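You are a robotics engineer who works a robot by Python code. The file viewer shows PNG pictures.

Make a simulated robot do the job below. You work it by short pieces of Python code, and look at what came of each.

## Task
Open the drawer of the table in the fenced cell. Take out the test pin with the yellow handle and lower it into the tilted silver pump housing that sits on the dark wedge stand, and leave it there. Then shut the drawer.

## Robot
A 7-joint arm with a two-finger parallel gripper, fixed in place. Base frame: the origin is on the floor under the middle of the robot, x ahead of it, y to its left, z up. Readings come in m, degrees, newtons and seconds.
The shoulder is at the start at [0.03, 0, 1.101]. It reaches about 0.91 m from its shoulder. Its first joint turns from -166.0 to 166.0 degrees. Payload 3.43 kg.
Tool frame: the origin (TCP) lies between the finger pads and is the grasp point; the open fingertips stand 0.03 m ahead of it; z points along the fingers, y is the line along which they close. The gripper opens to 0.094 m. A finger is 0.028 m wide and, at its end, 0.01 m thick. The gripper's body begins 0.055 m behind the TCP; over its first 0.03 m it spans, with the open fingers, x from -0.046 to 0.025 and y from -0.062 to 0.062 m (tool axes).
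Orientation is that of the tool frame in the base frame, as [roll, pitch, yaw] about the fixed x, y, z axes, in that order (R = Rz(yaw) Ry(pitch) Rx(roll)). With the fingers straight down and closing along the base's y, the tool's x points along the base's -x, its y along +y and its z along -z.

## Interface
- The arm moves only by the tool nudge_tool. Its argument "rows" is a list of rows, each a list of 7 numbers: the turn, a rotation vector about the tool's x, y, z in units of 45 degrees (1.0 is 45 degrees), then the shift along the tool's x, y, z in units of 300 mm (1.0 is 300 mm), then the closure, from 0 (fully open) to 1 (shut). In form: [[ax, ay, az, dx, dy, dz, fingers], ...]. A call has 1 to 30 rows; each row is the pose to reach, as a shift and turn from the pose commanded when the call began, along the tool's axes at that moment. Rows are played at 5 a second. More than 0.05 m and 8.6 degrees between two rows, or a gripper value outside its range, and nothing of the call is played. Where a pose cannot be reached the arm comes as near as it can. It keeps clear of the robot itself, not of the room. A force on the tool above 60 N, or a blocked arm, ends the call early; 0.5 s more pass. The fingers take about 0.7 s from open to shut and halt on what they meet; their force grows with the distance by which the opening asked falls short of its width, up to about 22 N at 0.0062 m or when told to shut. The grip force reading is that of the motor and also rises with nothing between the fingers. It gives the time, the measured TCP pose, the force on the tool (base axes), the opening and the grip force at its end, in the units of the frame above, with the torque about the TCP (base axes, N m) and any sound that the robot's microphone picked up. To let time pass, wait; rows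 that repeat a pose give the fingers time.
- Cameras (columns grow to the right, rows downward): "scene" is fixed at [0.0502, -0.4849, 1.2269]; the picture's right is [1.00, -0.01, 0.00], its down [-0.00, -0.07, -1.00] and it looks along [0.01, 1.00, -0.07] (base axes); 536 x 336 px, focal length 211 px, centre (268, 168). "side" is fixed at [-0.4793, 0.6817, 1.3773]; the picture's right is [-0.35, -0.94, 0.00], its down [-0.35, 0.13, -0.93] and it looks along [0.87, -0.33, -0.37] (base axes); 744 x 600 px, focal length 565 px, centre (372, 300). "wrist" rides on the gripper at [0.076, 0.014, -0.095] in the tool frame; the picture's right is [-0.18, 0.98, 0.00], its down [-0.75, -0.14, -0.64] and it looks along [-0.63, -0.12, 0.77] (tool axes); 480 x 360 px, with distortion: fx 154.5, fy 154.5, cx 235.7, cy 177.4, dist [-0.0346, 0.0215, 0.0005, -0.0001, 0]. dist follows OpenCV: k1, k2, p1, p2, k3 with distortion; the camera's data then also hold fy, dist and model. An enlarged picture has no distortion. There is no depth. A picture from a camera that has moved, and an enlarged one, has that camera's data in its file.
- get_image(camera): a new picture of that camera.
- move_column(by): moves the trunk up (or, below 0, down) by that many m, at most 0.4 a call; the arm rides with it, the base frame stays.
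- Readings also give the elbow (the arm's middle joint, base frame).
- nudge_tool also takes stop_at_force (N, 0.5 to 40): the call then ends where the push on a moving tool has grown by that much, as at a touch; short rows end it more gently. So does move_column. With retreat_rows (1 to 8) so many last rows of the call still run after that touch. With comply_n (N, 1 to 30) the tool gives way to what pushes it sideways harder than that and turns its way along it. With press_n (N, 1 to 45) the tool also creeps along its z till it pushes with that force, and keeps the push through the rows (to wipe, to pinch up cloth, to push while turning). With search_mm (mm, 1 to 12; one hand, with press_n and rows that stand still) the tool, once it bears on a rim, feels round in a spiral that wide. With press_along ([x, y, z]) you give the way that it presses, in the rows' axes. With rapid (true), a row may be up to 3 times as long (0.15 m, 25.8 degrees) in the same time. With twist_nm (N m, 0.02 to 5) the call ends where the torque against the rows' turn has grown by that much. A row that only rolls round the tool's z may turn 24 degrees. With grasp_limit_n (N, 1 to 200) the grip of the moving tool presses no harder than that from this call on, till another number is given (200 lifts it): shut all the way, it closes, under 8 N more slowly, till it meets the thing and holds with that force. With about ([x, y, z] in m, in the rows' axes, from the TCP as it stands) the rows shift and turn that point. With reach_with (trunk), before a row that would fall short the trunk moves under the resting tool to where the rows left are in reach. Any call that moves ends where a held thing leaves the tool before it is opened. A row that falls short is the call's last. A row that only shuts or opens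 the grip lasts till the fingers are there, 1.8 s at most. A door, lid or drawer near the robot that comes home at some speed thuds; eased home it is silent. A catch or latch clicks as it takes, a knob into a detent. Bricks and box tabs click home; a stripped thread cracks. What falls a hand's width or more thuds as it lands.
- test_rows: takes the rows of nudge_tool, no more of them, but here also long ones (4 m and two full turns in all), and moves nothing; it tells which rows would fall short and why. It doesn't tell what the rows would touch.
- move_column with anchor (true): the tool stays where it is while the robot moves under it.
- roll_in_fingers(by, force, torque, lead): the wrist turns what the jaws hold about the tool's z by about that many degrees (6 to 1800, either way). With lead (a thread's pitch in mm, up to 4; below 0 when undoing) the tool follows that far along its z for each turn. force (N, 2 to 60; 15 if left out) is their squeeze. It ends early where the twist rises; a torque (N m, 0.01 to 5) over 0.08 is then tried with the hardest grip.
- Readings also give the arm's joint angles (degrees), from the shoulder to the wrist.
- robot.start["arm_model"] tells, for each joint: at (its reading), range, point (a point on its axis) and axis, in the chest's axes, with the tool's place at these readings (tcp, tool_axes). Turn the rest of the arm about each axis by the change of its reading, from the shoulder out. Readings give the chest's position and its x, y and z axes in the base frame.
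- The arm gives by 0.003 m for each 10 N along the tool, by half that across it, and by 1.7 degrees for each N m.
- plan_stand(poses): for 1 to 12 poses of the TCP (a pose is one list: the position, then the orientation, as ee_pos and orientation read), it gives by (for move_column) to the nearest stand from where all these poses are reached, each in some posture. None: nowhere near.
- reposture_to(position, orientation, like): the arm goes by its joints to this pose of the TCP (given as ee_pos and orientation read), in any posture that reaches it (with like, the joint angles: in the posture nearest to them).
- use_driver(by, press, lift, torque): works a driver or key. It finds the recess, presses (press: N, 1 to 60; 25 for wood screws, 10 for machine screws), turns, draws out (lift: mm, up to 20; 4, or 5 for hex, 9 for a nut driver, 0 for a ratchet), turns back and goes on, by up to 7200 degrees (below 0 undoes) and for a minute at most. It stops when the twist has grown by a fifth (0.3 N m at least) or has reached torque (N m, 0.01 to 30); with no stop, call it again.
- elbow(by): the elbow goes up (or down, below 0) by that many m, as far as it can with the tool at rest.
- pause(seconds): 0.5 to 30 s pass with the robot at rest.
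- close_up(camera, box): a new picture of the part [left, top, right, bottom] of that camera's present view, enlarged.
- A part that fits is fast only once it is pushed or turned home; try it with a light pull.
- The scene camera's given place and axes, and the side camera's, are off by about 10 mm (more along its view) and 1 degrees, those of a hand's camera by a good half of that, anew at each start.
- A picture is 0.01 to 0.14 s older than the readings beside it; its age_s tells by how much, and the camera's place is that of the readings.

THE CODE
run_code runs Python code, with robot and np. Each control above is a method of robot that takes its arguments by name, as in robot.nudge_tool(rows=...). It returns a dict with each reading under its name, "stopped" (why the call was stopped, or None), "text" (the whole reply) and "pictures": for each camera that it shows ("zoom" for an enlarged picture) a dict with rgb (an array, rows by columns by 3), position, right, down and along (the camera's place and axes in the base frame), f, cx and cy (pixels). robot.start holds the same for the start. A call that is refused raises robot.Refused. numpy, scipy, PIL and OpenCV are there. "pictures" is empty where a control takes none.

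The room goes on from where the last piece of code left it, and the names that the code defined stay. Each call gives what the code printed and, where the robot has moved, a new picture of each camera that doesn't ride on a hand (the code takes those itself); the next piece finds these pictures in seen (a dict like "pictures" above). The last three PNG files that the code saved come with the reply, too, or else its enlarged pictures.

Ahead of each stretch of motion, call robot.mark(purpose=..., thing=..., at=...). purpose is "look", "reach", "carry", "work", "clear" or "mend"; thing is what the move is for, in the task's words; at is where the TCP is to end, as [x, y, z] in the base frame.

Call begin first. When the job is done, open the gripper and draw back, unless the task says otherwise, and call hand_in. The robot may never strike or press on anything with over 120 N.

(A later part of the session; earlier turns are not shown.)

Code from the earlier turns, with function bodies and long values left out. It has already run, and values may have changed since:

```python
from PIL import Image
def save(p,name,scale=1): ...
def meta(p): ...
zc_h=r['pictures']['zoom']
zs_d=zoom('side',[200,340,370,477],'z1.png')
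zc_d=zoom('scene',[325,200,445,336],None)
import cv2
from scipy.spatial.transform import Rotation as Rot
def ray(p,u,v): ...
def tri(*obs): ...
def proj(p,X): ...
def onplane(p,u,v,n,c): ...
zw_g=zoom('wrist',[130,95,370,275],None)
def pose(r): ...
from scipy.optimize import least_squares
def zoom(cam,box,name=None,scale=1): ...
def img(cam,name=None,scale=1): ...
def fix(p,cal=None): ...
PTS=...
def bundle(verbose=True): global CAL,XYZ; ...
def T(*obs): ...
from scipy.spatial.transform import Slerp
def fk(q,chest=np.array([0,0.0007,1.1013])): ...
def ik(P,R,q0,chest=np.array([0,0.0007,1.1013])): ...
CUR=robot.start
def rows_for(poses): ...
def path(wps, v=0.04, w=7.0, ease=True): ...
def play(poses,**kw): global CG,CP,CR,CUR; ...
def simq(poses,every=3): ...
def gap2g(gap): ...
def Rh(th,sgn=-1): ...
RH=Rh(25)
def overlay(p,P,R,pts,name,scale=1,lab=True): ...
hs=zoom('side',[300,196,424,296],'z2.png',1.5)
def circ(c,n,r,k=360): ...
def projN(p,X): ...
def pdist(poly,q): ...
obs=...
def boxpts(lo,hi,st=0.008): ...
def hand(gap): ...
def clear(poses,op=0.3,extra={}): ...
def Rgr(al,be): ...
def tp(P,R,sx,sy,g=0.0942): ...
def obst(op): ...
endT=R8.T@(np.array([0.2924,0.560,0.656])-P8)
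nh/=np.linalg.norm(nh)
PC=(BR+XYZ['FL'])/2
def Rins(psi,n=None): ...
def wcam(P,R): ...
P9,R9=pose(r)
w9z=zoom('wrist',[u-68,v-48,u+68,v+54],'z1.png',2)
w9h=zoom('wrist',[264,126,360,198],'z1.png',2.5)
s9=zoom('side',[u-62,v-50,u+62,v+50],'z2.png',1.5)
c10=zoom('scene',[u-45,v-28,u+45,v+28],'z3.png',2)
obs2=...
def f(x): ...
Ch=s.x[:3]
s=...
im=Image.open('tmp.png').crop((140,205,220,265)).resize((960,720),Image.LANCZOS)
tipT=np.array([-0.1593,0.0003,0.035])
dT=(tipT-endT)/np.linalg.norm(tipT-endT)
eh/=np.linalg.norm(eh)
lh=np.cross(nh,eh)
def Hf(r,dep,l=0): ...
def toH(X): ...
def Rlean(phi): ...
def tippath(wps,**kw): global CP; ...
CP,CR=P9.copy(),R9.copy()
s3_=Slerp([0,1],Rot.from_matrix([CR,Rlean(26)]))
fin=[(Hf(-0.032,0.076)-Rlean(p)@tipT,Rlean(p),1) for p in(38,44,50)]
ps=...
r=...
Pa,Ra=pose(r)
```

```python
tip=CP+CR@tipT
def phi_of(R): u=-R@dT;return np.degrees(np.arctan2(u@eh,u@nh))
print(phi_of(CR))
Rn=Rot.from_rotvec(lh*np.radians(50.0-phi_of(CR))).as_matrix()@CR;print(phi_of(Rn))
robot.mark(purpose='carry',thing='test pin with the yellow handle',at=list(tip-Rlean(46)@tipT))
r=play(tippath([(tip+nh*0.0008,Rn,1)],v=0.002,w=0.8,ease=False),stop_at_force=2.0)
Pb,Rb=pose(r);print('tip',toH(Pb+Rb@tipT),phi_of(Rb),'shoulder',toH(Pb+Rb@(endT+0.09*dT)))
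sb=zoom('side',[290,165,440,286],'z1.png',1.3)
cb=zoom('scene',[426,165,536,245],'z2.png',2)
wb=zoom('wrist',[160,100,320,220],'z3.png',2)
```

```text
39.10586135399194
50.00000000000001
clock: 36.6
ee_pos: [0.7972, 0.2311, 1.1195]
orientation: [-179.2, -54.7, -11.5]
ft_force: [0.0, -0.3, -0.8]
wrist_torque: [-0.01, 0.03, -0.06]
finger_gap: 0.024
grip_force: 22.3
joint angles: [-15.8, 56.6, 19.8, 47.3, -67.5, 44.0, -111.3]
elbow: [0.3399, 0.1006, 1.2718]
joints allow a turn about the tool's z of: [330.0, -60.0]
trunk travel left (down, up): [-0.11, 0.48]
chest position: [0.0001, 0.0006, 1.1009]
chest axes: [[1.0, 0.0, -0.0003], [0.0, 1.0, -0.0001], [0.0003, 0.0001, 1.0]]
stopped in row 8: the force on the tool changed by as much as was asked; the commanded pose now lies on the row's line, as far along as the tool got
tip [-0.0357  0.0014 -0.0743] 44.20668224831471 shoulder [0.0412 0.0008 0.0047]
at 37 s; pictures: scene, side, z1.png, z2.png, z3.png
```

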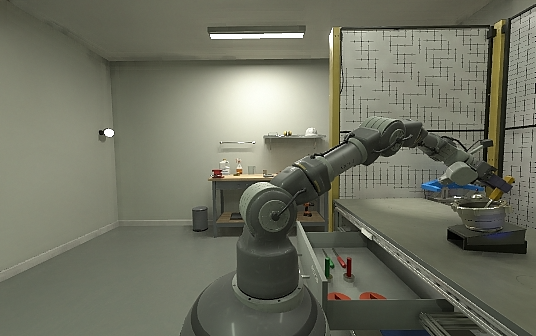

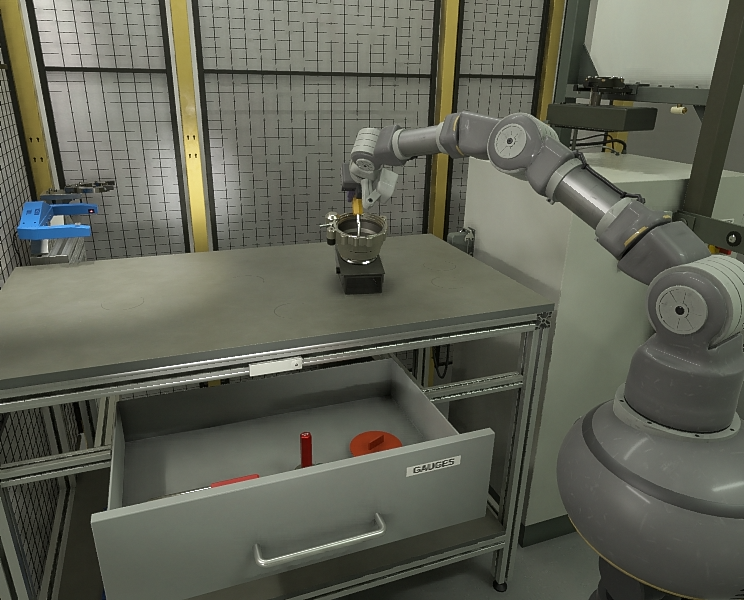

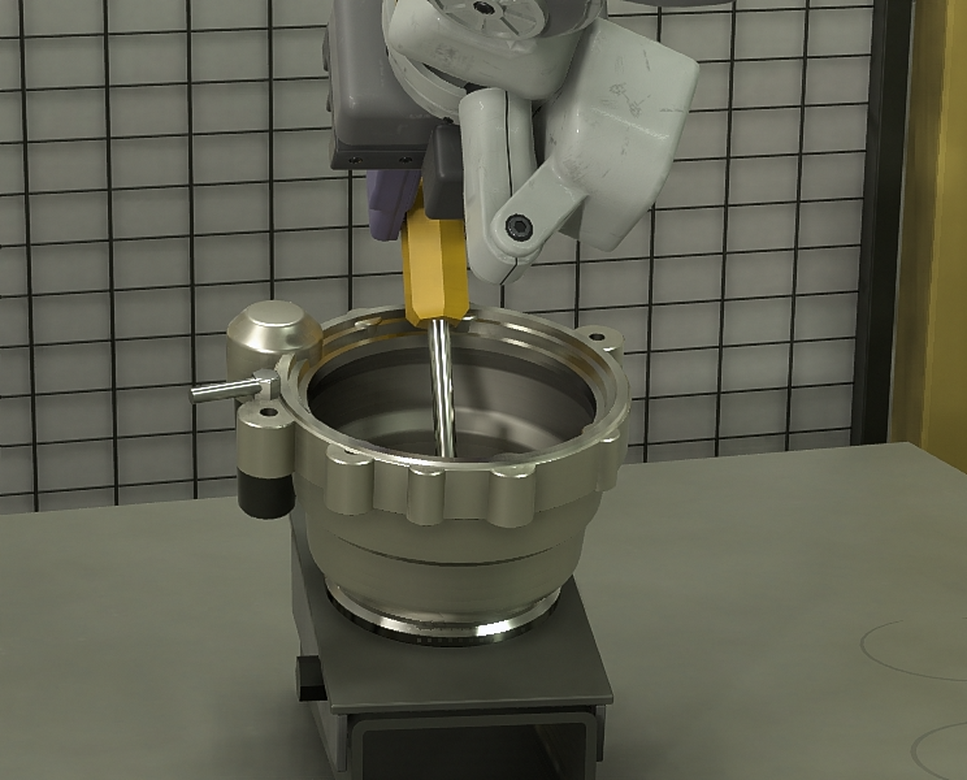

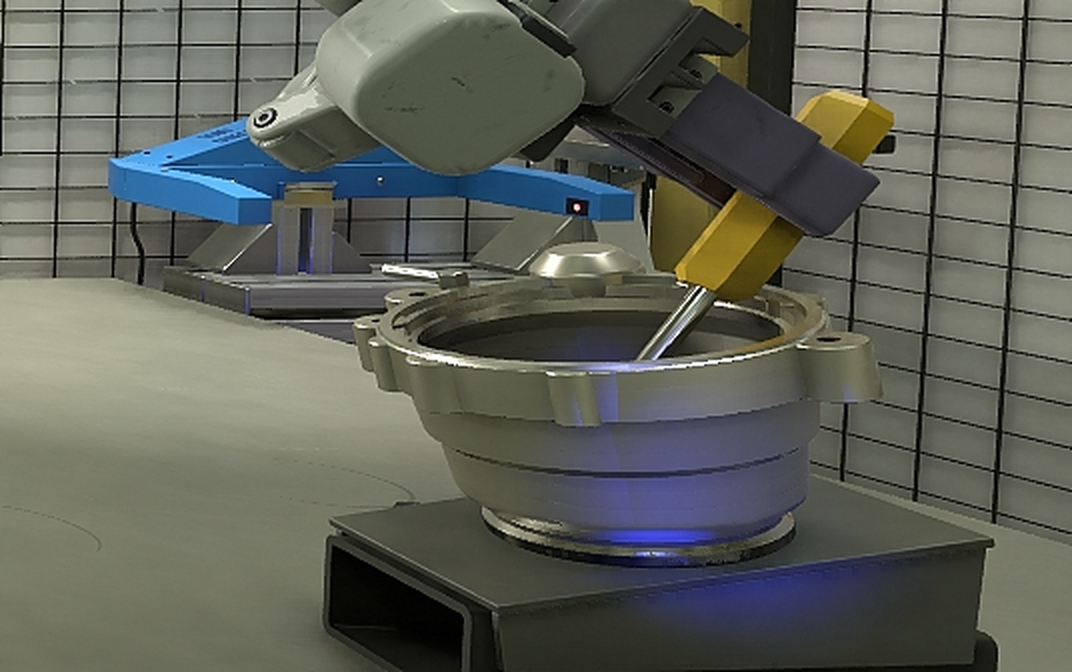

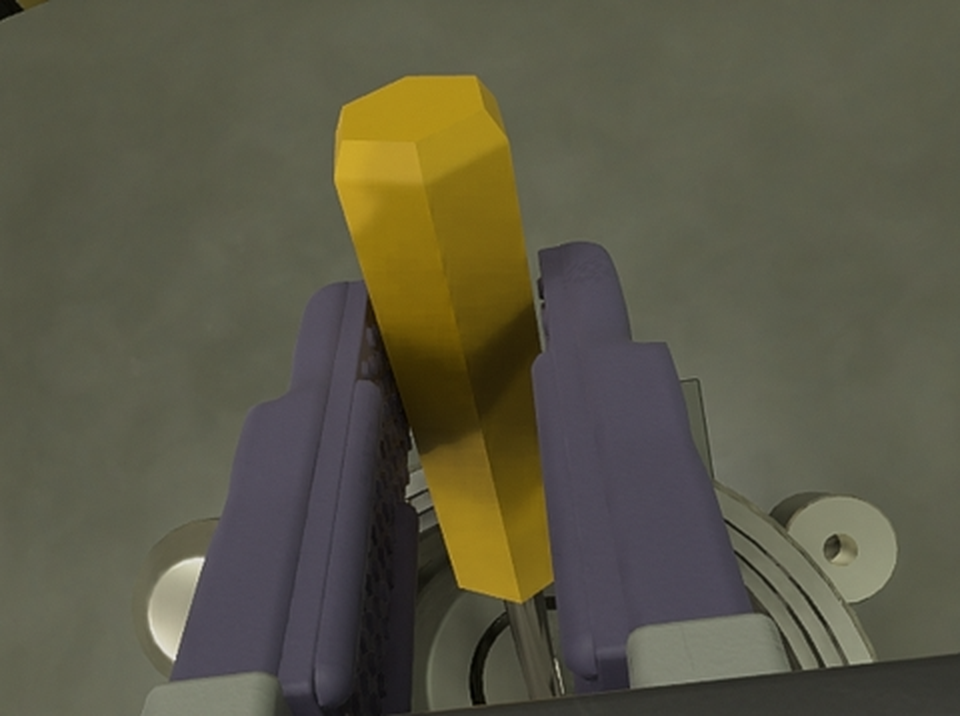

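```python
robot.mark(purpose='clear',thing='test pin with the yellow handle',at=list(CP))
r=play([(CP,CR,gap2g(0.042))])
sc_=zoom('side',[290,165,440,286],'z1.png',1.3)
cc_=zoom('scene',[426,165,536,245],'z2.png',2)
wc_=zoom('wrist',[160,100,320,220],'z3.png',2)
```

```text
clock: 37.4
ee_pos: [0.7996, 0.2308, 1.122]
orientation: [-179.4, -54.1, -11.3]
ft_force: [0.3, -0.9, -0.1]
mean force: [-0.49, 0.03, -0.26]
wrist_torque: [0.01, 0.02, 0.0]
finger_gap: 0.0417
grip_force: 0.1
joint angles: [-15.7, 57.0, 20.4, 46.2, -66.8, 44.8, -112.7]
elbow: [0.3388, 0.1029, 1.2701]
joints allow a turn about the tool's z of: [330.0, -60.0]
trunk travel left (down, up): [-0.11, 0.48]
chest position: [0.0001, 0.0006, 1.1009]
chest axes: [[1.0, 0.0, -0.0003], [0.0, 1.0, -0.0001], [0.0003, 0.0001, 1.0]]
at 37 s; pictures: scene, side, z1.png, z2.png, z3.png
```

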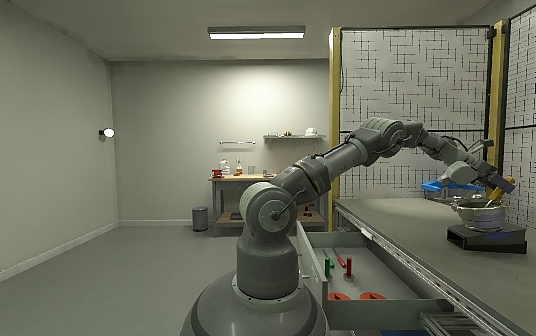

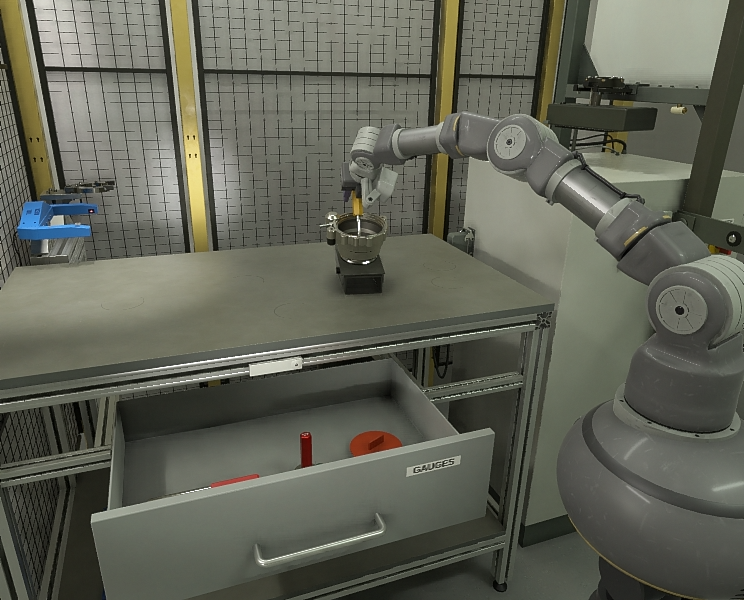

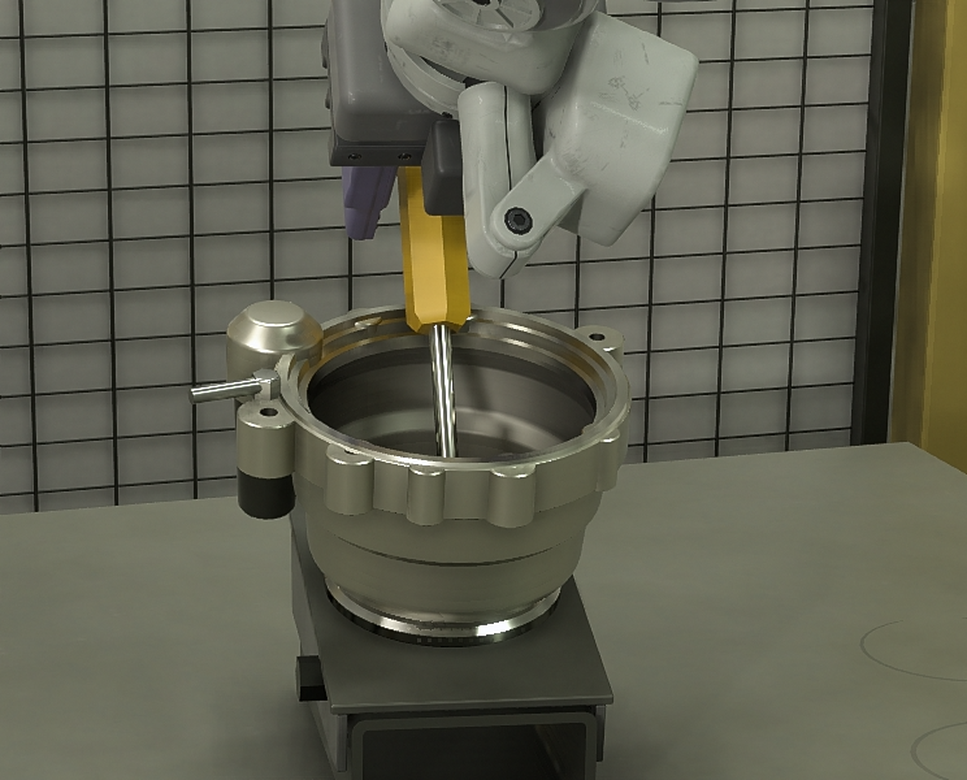

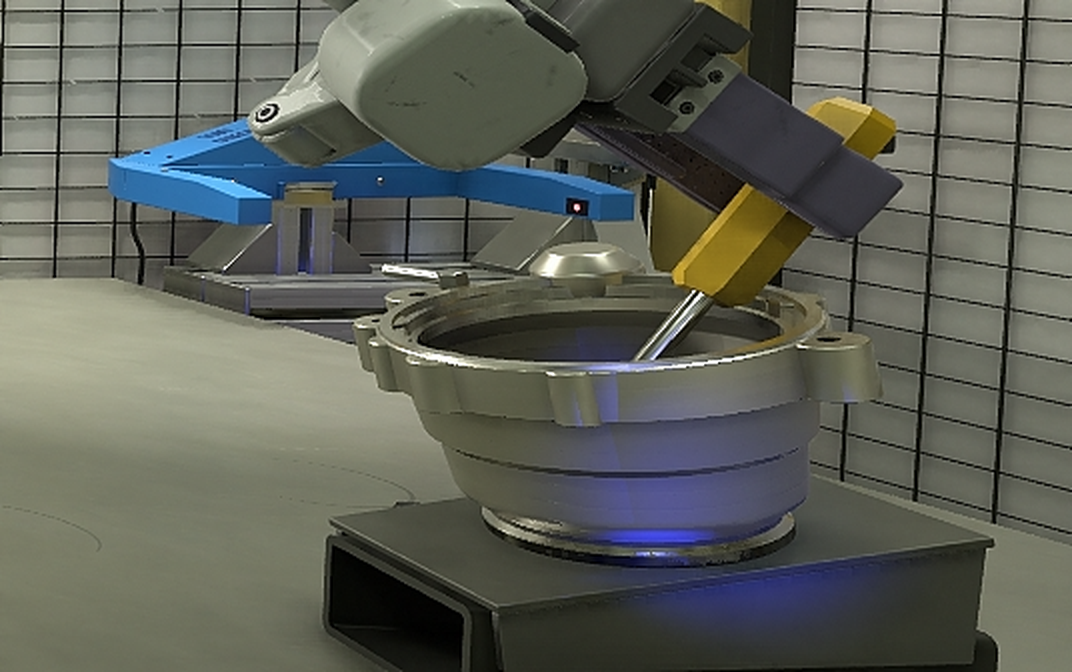

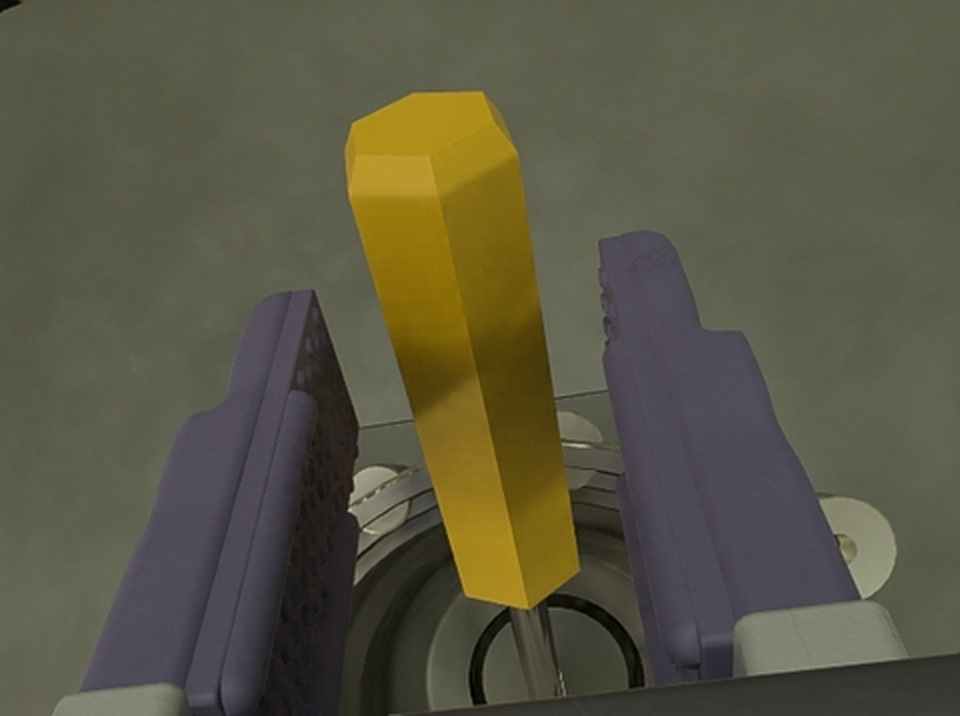

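```python
CP,CR=pose(CUR)
G2=np.array([0.1567,0.4995,0.7042])
s4_=Slerp([0,1],Rot.from_matrix([CR,RH]));gq=gap2g(0.042)
psA=path([(CP-0.07*CR[:,2],CR,gq),([0.47,0.40,1.13],s4_(0.45).as_matrix(),gq),([0.17,0.495,0.93],s4_(0.92).as_matrix(),gq),([0.10,0.5,0.80],RH,gq),(G2-0.06*RH[:,2],RH,gap2g(0.04))],v=0.045)
print(len(psA),clear(psA,extra={'housing':([0.68,0.16,0.9],[0.86,0.34,1.07])}));simq(psA)
print(robot.test_rows(rows=rows_for(psA))['text'])
```

```text
25 {'front': (0.0624, 'fing', 24), 'bar': (0.0378, 'fing', 24), 'table': (0.1809, 'fing', 11), 'inner': (0.0774, 'fing', 24), 'floor': (0.1129, 'fing', 24), 'gg': (0.1434, 'fing', 24), 'rg': (0.2454, 'fing', 17), 'gpin': (0.2176, 'fing', 24), 'wallL': (0.2943, 'app', 24), 'housing': (0.032, 'fing', 0)}
0 [0.789 0.232 1.132] [ -16.   55.   21.   49.  -67.   45. -112.] 0.0 elb [0.33 0.1  1.28] wr [0.63 0.26 1.25]
3 [0.69  0.263 1.161] [-19.  38.  18.  75. -71.  43. -88.] 0.0 elb [0.26 0.09 1.37] wr [0.53 0.29 1.28]
6 [0.582 0.333 1.15 ] [-30.  30.  16.  91. -78.  47. -55.] 0.0 elb [0.21 0.12 1.4 ] wr [0.41 0.35 1.27]
9 [0.473 0.399 1.131] [-42.  28.  18. 100. -82.  55. -25.] 0.0 elb [0.17 0.14 1.41] wr [0.3  0.41 1.24]
12 [0.36  0.443 1.087] [-55.  30.  21. 106. -84.  65.   5.] 0.0 elb [0.14 0.18 1.4 ] wr [0.18 0.45 1.19]
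15 [0.257 0.477 1.016] [-68.  40.  22. 106. -85.  75.  32.] 0.0 elb [0.12 0.25 1.36] wr [0.08 0.48 1.11]
18 [0.167 0.495 0.926] [-79.  54.  21. 101. -84.  83.  57.] 0.0 elb [0.07 0.31 1.29] wr [-0.02  0.5   1.02]
21 [0.101 0.5   0.816] [-88.  71.  20.  90. -84.  86.  70.] 0.0 elb [0.03 0.36 1.19] wr [-0.08  0.5   0.9 ]
24 [0.102 0.5   0.73 ] [-90.  83.  18.  80. -86.  84.  73.] 0.0 elb [0.02 0.37 1.11] wr [-0.08  0.5   0.82]
every row is in reach
at 37 s; pictures: scene, side
```

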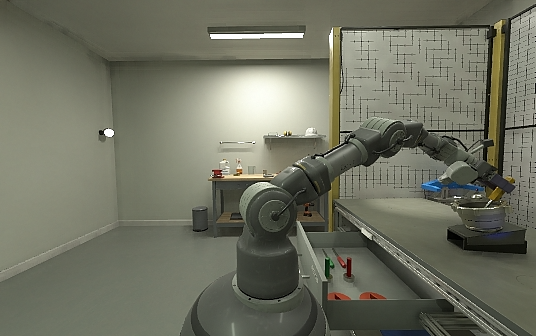

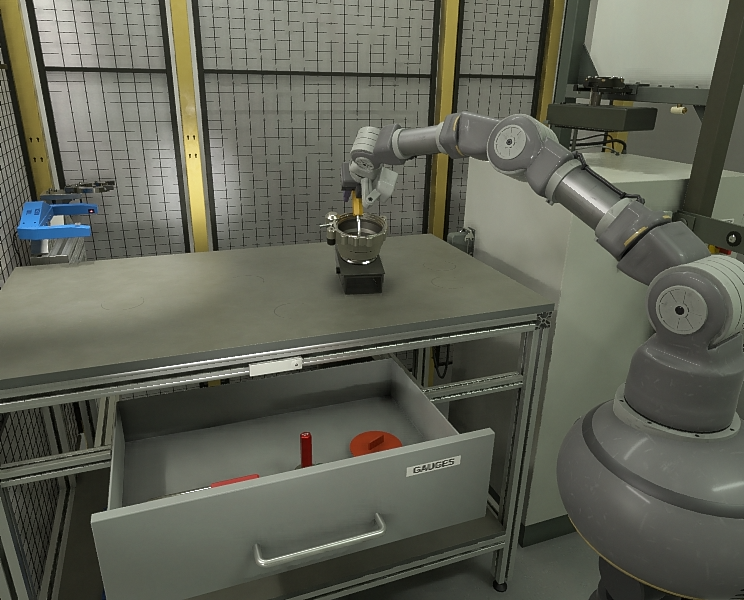

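```python
B=CP-0.07*CR[:,2]
robot.mark(purpose='clear',thing='test pin with the yellow handle',at=list(B))
r=play(path([(B,CR,gq)],v=0.045))
robot.mark(purpose='reach',thing='drawer handle',at=list(G2))
psA=path([([0.47,0.40,1.12],s4_(0.45).as_matrix(),gq),([0.17,0.495,0.92],s4_(0.92).as_matrix(),gq),([0.105,0.5,0.80],RH,gq),(G2-0.055*RH[:,2],RH,gap2g(0.038))],v=0.045)
r=play(psA)
Pd,Rd=pose(r)
sd=zoom('side',[290,175,440,296],'z1.png',1.3)
cd=zoom('scene',[426,165,536,245],'z2.png',2)
wd=img('wrist')
overlay(wd,np.zeros(3),np.eye(3),[(0.1685,y,0.6986) for y in(0.42,0.46,0.5,0.54,0.58)],'z3.png',2,lab=False)
```

```text
clock: 38.6
ee_pos: [0.744, 0.2413, 1.1622]
orientation: [-179.4, -54.2, -11.4]
ft_force: [-0.3, 0.4, 0.4]
wrist_torque: [0.0, -0.01, 0.01]
finger_gap: 0.0417
grip_force: 0.1
joint angles: [-16.6, 45.0, 18.9, 61.9, -67.7, 44.8, -105.4]
elbow: [0.296, 0.0952, 1.3323]
joints allow a turn about the tool's z of: [340.0, -60.0]
trunk travel left (down, up): [-0.11, 0.48]
chest position: [-0.0, 0.0006, 1.1009]
chest axes: [[1.0, 0.0, -0.0003], [0.0, 1.0, -0.0001], [0.0003, 0.0001, 1.0]]
clock: 44.0
ee_pos: [0.1076, 0.4977, 0.7244]
orientation: [-114.8, -0.3, -90.0]
ft_force: [-0.9, -0.1, 0.1]
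wrist_torque: [0.02, -0.01, -0.04]
finger_gap: 0.0381
grip_force: 0.0
joint angles: [-90.3, 83.7, 17.2, 79.2, -85.7, 83.3, 73.0]
elbow: [0.0183, 0.3632, 1.1043]
joints allow a turn about the tool's z of: [100.0, -240.0]
trunk travel left (down, up): [-0.11, 0.48]
chest position: [-0.0003, 0.0008, 1.1011]
chest axes: [[1.0, 0.0, 0.0], [0.0, 1.0, -0.0003], [0.0, 0.0003, 1.0]]
at 44 s; pictures: scene, side, z1.png, z2.png, z3.png
```

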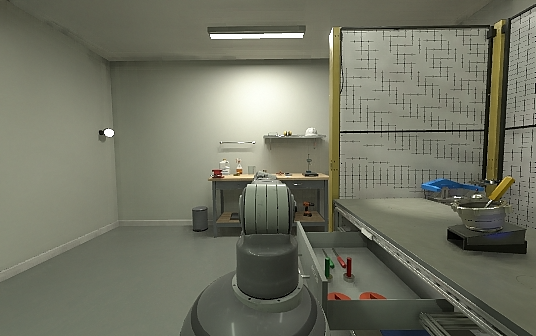

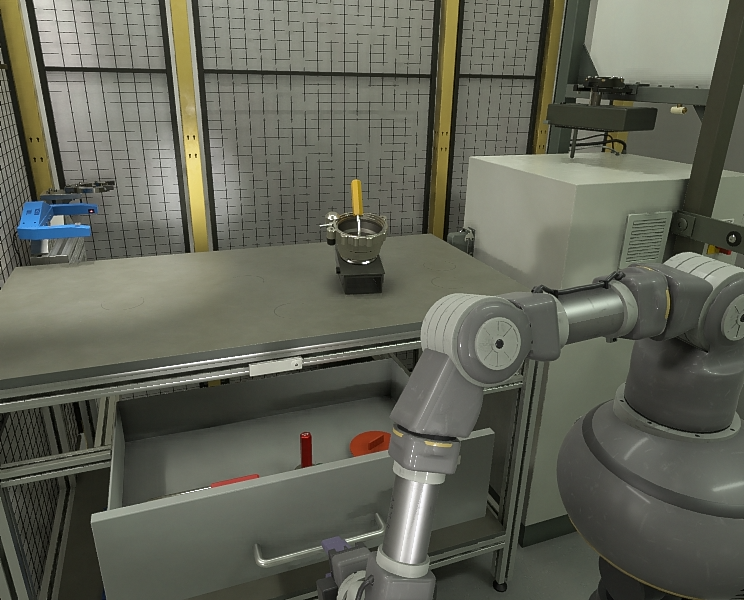

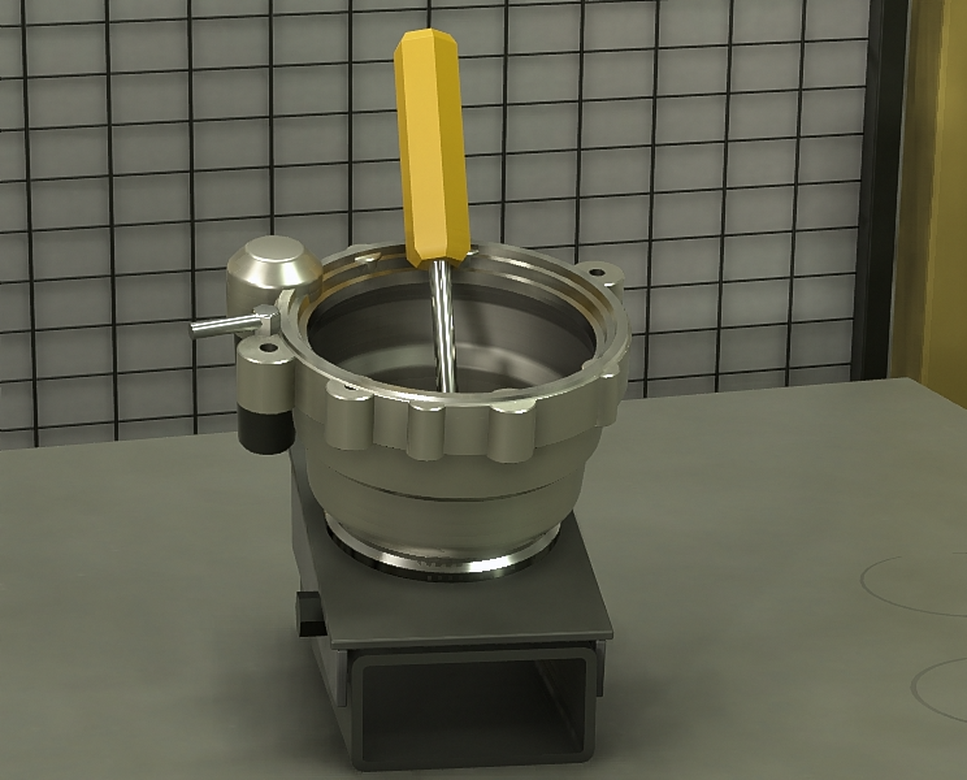

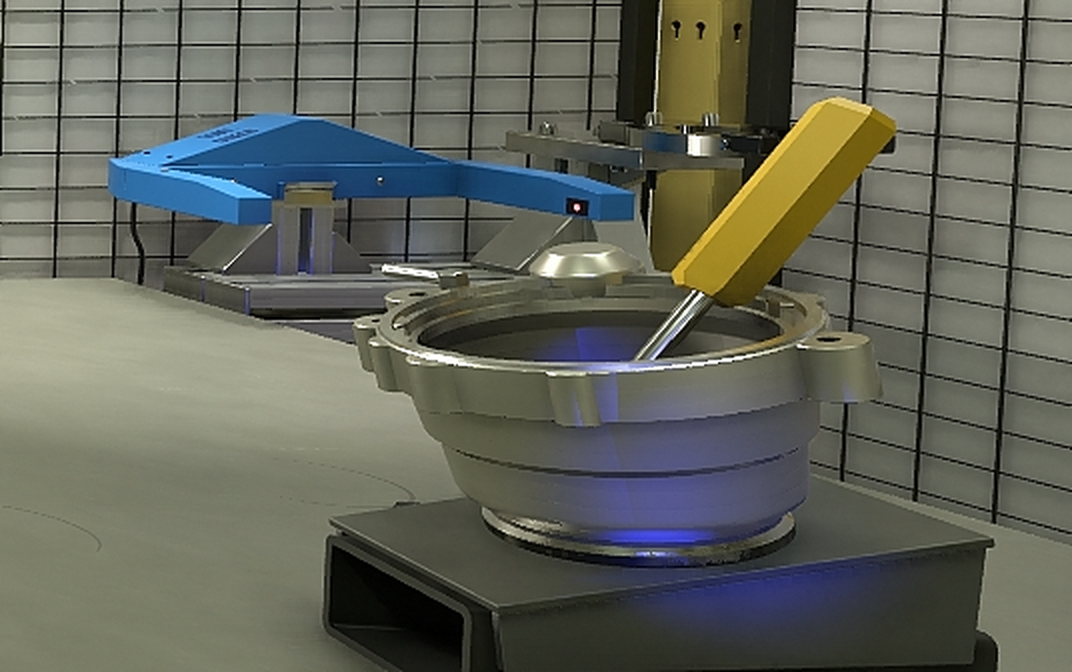

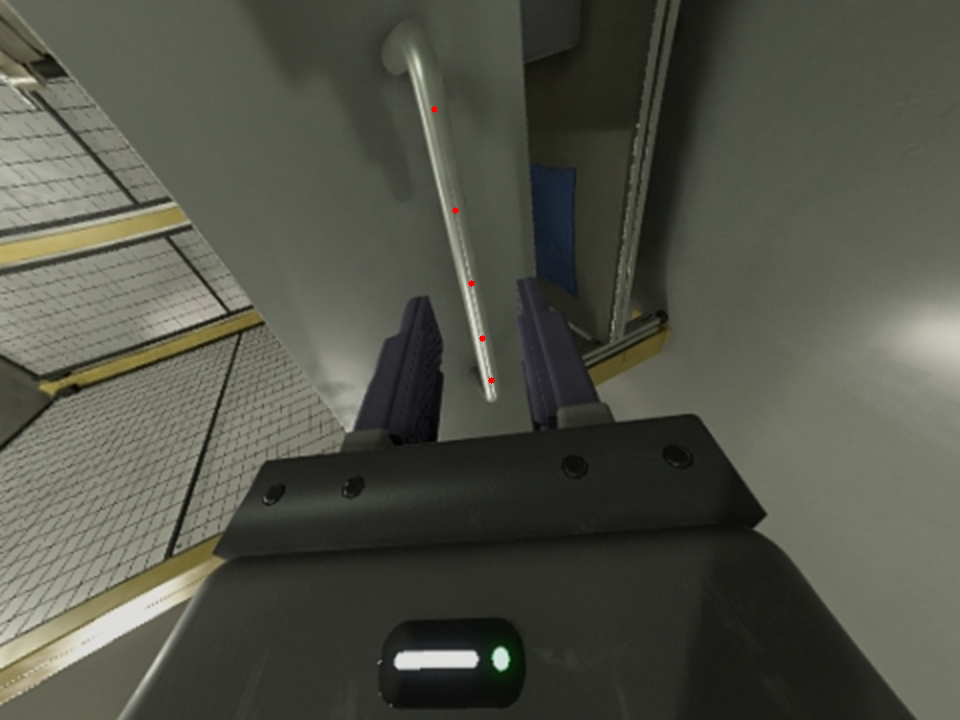

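```python
CP,CR=(CP+Pd)/2,Slerp([0,1],Rot.from_matrix([CR,Rd]))(0.5).as_matrix()
robot.mark(purpose='reach',thing='drawer handle',at=list(G2))
r=play(path([(G2,RH,gap2g(0.034))],v=0.025)+[(G2,RH,1.0)])
if not r['stopped'] and 0.009<r['finger_gap']<0.015 and np.linalg.norm(r['ft_force'])<12:
    Pe,Re=pose(r)
    robot.mark(purpose='work',thing='drawer',at=[0.457,float(Pe[1]),float(Pe[2])])
    r=play(path([(CP+[0.285,0,0],CR,1.0)],v=0.018),comply_n=10)
    if not r['stopped']:
        r=play(path([(CP+[0.026,0,0],CR,1.0)],v=0.003,ease=False),stop_at_force=9)
ce=zoom('scene',[325,200,445,336],'z2.png',2)
we=img('wrist','w1.png',2)
```

```text
clock: 46.2
ee_pos: [0.1568, 0.5018, 0.7052]
orientation: [-114.5, 0.0, -89.9]
ft_force: [3.7, -1.2, 6.7]
wrist_torque: [-0.16, -0.19, 0.07]
finger_gap: 0.0117
grip_force: 21.9
joint angles: [-87.1, 85.7, 13.9, 77.5, -88.6, 79.3, 72.4]
elbow: [0.0404, 0.3651, 1.0923]
joints allow a turn about the tool's z of: [100.0, -240.0]
trunk travel left (down, up): [-0.11, 0.48]
chest position: [-0.0001, 0.0003, 1.1012]
chest axes: [[1.0, -0.0003, -0.0001], [0.0003, 1.0, 0.0002], [0.0001, -0.0002, 1.0]]
clock: 50.3
ee_pos: [0.4384, 0.5011, 0.7054]
orientation: [-114.9, -0.1, -90.0]
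ft_force: [-2.9, -0.8, 6.5]
wrist_torque: [-0.03, -0.03, 0.15]
finger_gap: 0.0118
grip_force: 21.9
joint angles: [-66.2, 88.2, -0.1, 65.3, -99.5, 57.3, 60.8]
elbow: [0.1769, 0.3346, 1.0765]
joints allow a turn about the tool's z of: [110.0, -230.0]
trunk travel left (down, up): [-0.11, 0.48]
chest position: [-0.0007, 0.0004, 1.1011]
chest axes: [[1.0, 0.0, 0.0004], [0.0, 1.0, 0.0001], [-0.0004, -0.0001, 1.0]]
clock: 52.9
ee_pos: [0.4566, 0.5013, 0.7056]
orientation: [-114.9, -0.1, -90.0]
ft_force: [-4.8, -1.1, 5.9]
wrist_torque: [-0.09, 0.03, 0.0]
finger_gap: 0.0118
grip_force: 21.9
joint angles: [-64.9, 89.0, -0.7, 62.9, -99.5, 55.8, 59.2]
elbow: [0.1869, 0.3293, 1.0689]
joints allow a turn about the tool's z of: [110.0, -230.0]
trunk travel left (down, up): [-0.111, 0.479]
chest position: [-0.0006, 0.0004, 1.1011]
chest axes: [[1.0, -0.0004, 0.0004], [0.0004, 1.0, 0.0002], [-0.0004, -0.0002, 1.0]]
heard: thud
stopped in row 9: the force on the tool changed by as much as was asked; the commanded pose now lies on the row's line, as far along as the tool got
at 53 s; pictures: scene, side, z2.png, w1.png
```

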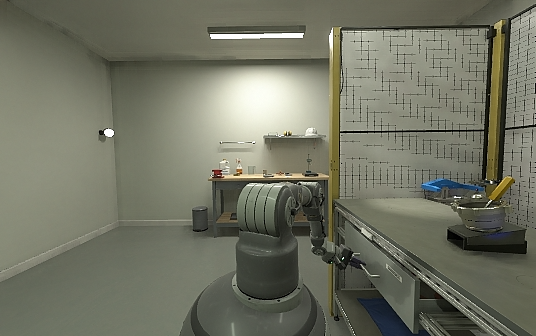

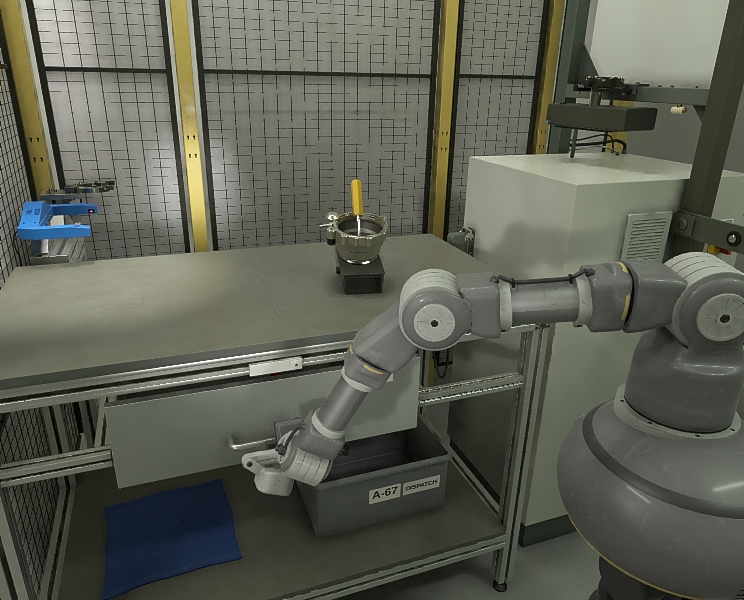

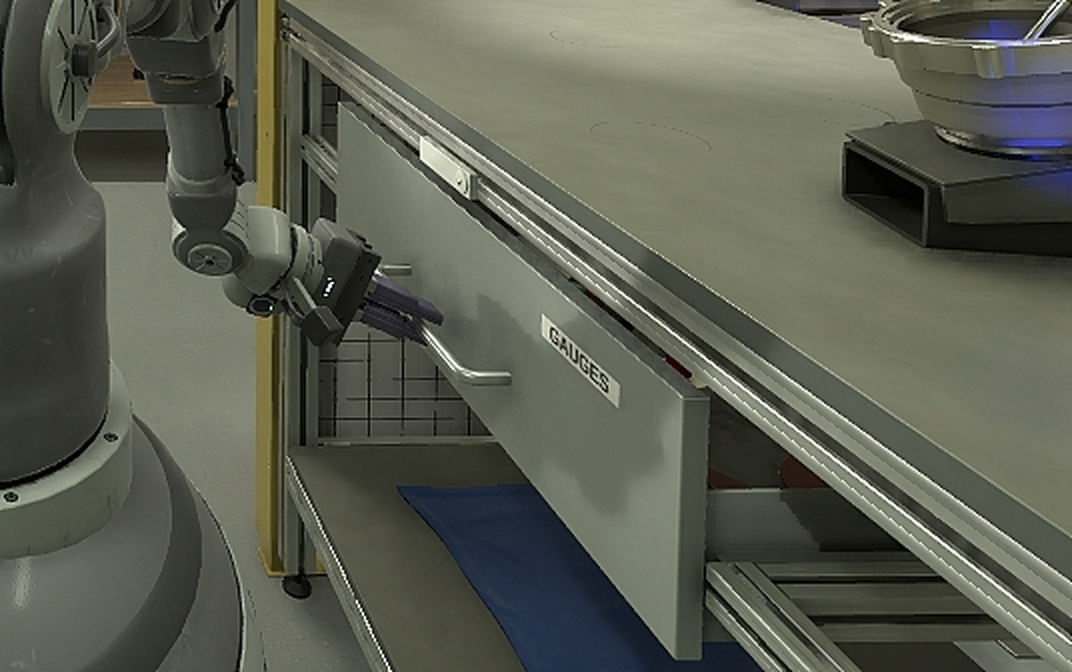

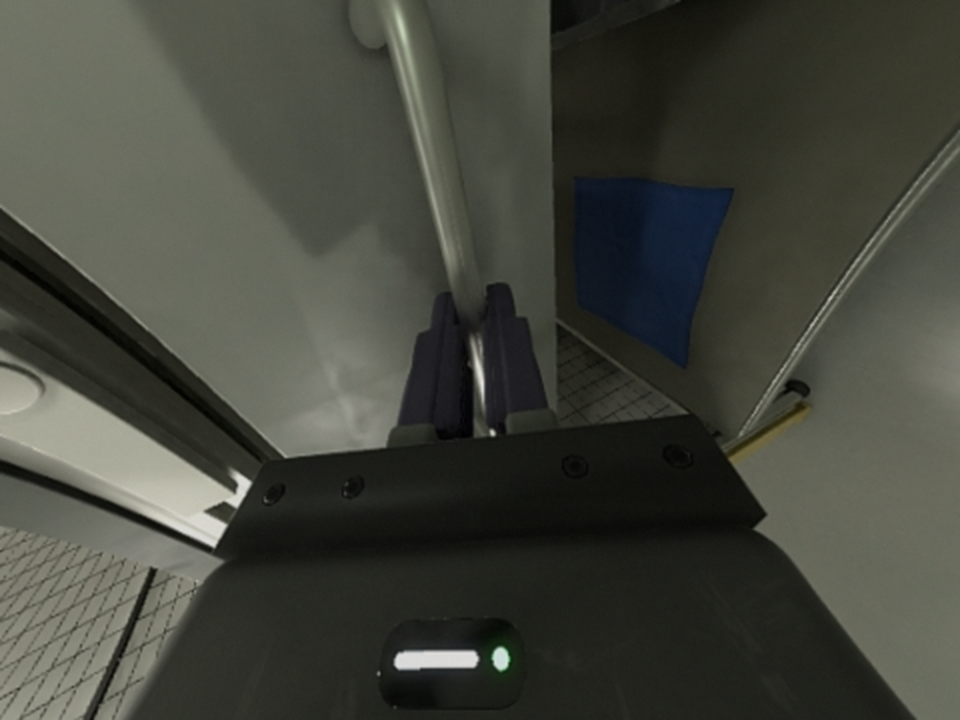

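```python
E=CP-0.15*CR[:,2]+[0,0,0.02]
robot.mark(purpose='clear',thing='drawer handle',at=list(E))
first=[(CP,CR,gap2g(0.034))];CG=gap2g(0.034)
r=play(first+path([(CP-0.045*CR[:,2],CR,gap2g(0.04)),(E,CR,0.0)],v=0.04))
cf=zoom('scene',[340,200,430,290]);sf=zoom('side',[200,340,370,477]);cg=zoom('scene',[426,165,536,245])
Image.fromarray(np.vstack([cf['rgb'],cg['rgb']]).astype(np.uint8)).resize((1072,1344),Image.LANCZOS).save('z1.png')
Image.fromarray(np.hstack([zs_d['rgb'],sf['rgb']]).astype(np.uint8)).save('z2.png')
ch_=zoom('scene',[325,200,445,336])
gr=lambda p,b:cv2.cvtColor(p['rgb'].astype(np.uint8),cv2.COLOR_RGB2GRAY)[b[1]:b[3],b[0]:b[2]].astype(np.float32)
print('drawer shift px',cv2.phaseCorrelate(gr(zc_d,(262,150,318,210)),gr(ch_,(262,150,318,210))))
print('pin shift px',cv2.phaseCorrelate(gr(cd,(335,45,450,155)),gr(cg,(335,45,450,155))))
```

```text
clock: 56.1
ee_pos: [0.3219, 0.5023, 0.7867]
orientation: [-115.0, 0.0, -90.2]
ft_force: [-1.2, 0.4, -0.1]
wrist_torque: [0.03, -0.03, -0.01]
finger_gap: 0.0938
grip_force: 0.0
joint angles: [-75.5, 72.7, 3.4, 86.5, -93.9, 65.0, 66.7]
elbow: [0.1198, 0.3476, 1.1738]
joints allow a turn about the tool's z of: [100.0, -230.0]
trunk travel left (down, up): [-0.111, 0.479]
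chest position: [-0.0002, 0.0008, 1.1011]
chest axes: [[1.0, 0.0, -0.0001], [0.0, 1.0, -0.0003], [0.0001, 0.0003, 1.0]]
drawer shift px ((0.006530014682439855, 0.04438399313356456), 0.8833248331811693)
pin shift px ((0.0041316197505807395, 0.004502895106860194), 1.0003868729703955)
at 56 s; pictures: scene, side, z1.png, z2.png
```

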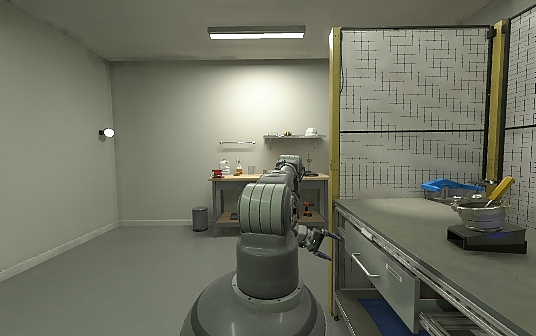

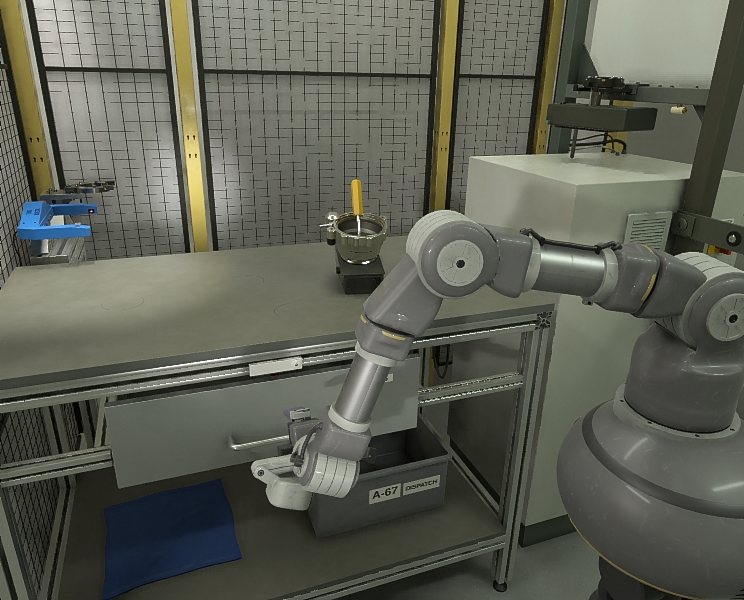

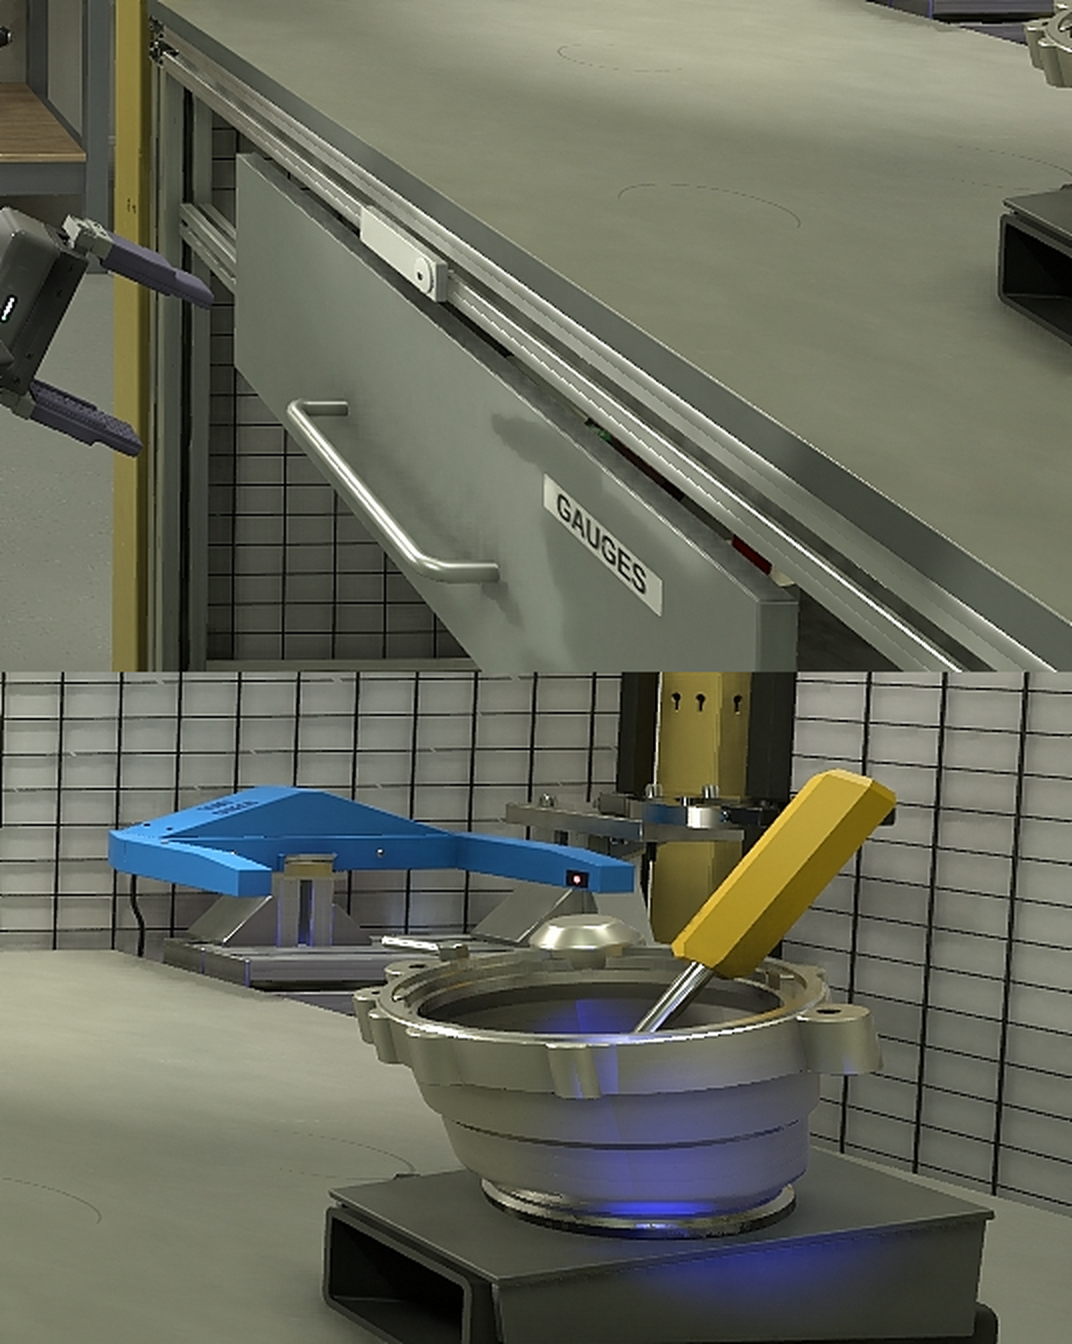

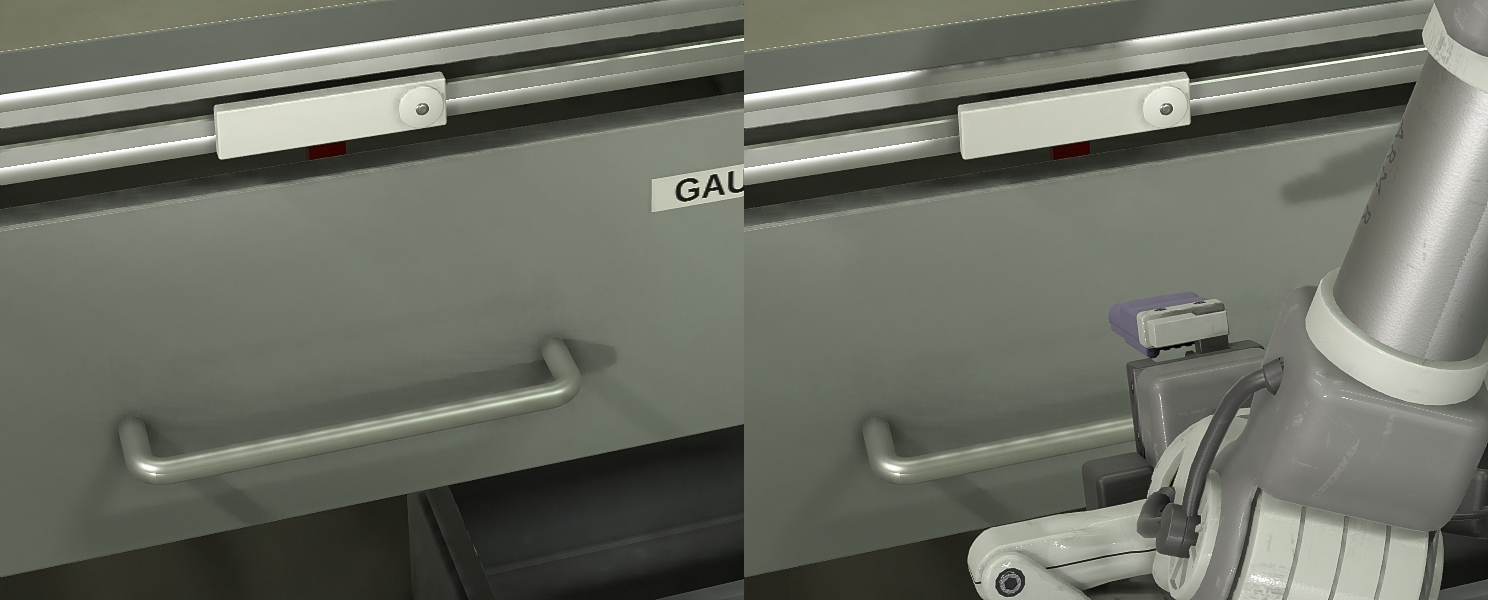

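Request:
hand_in()

```text
Handed in.
```

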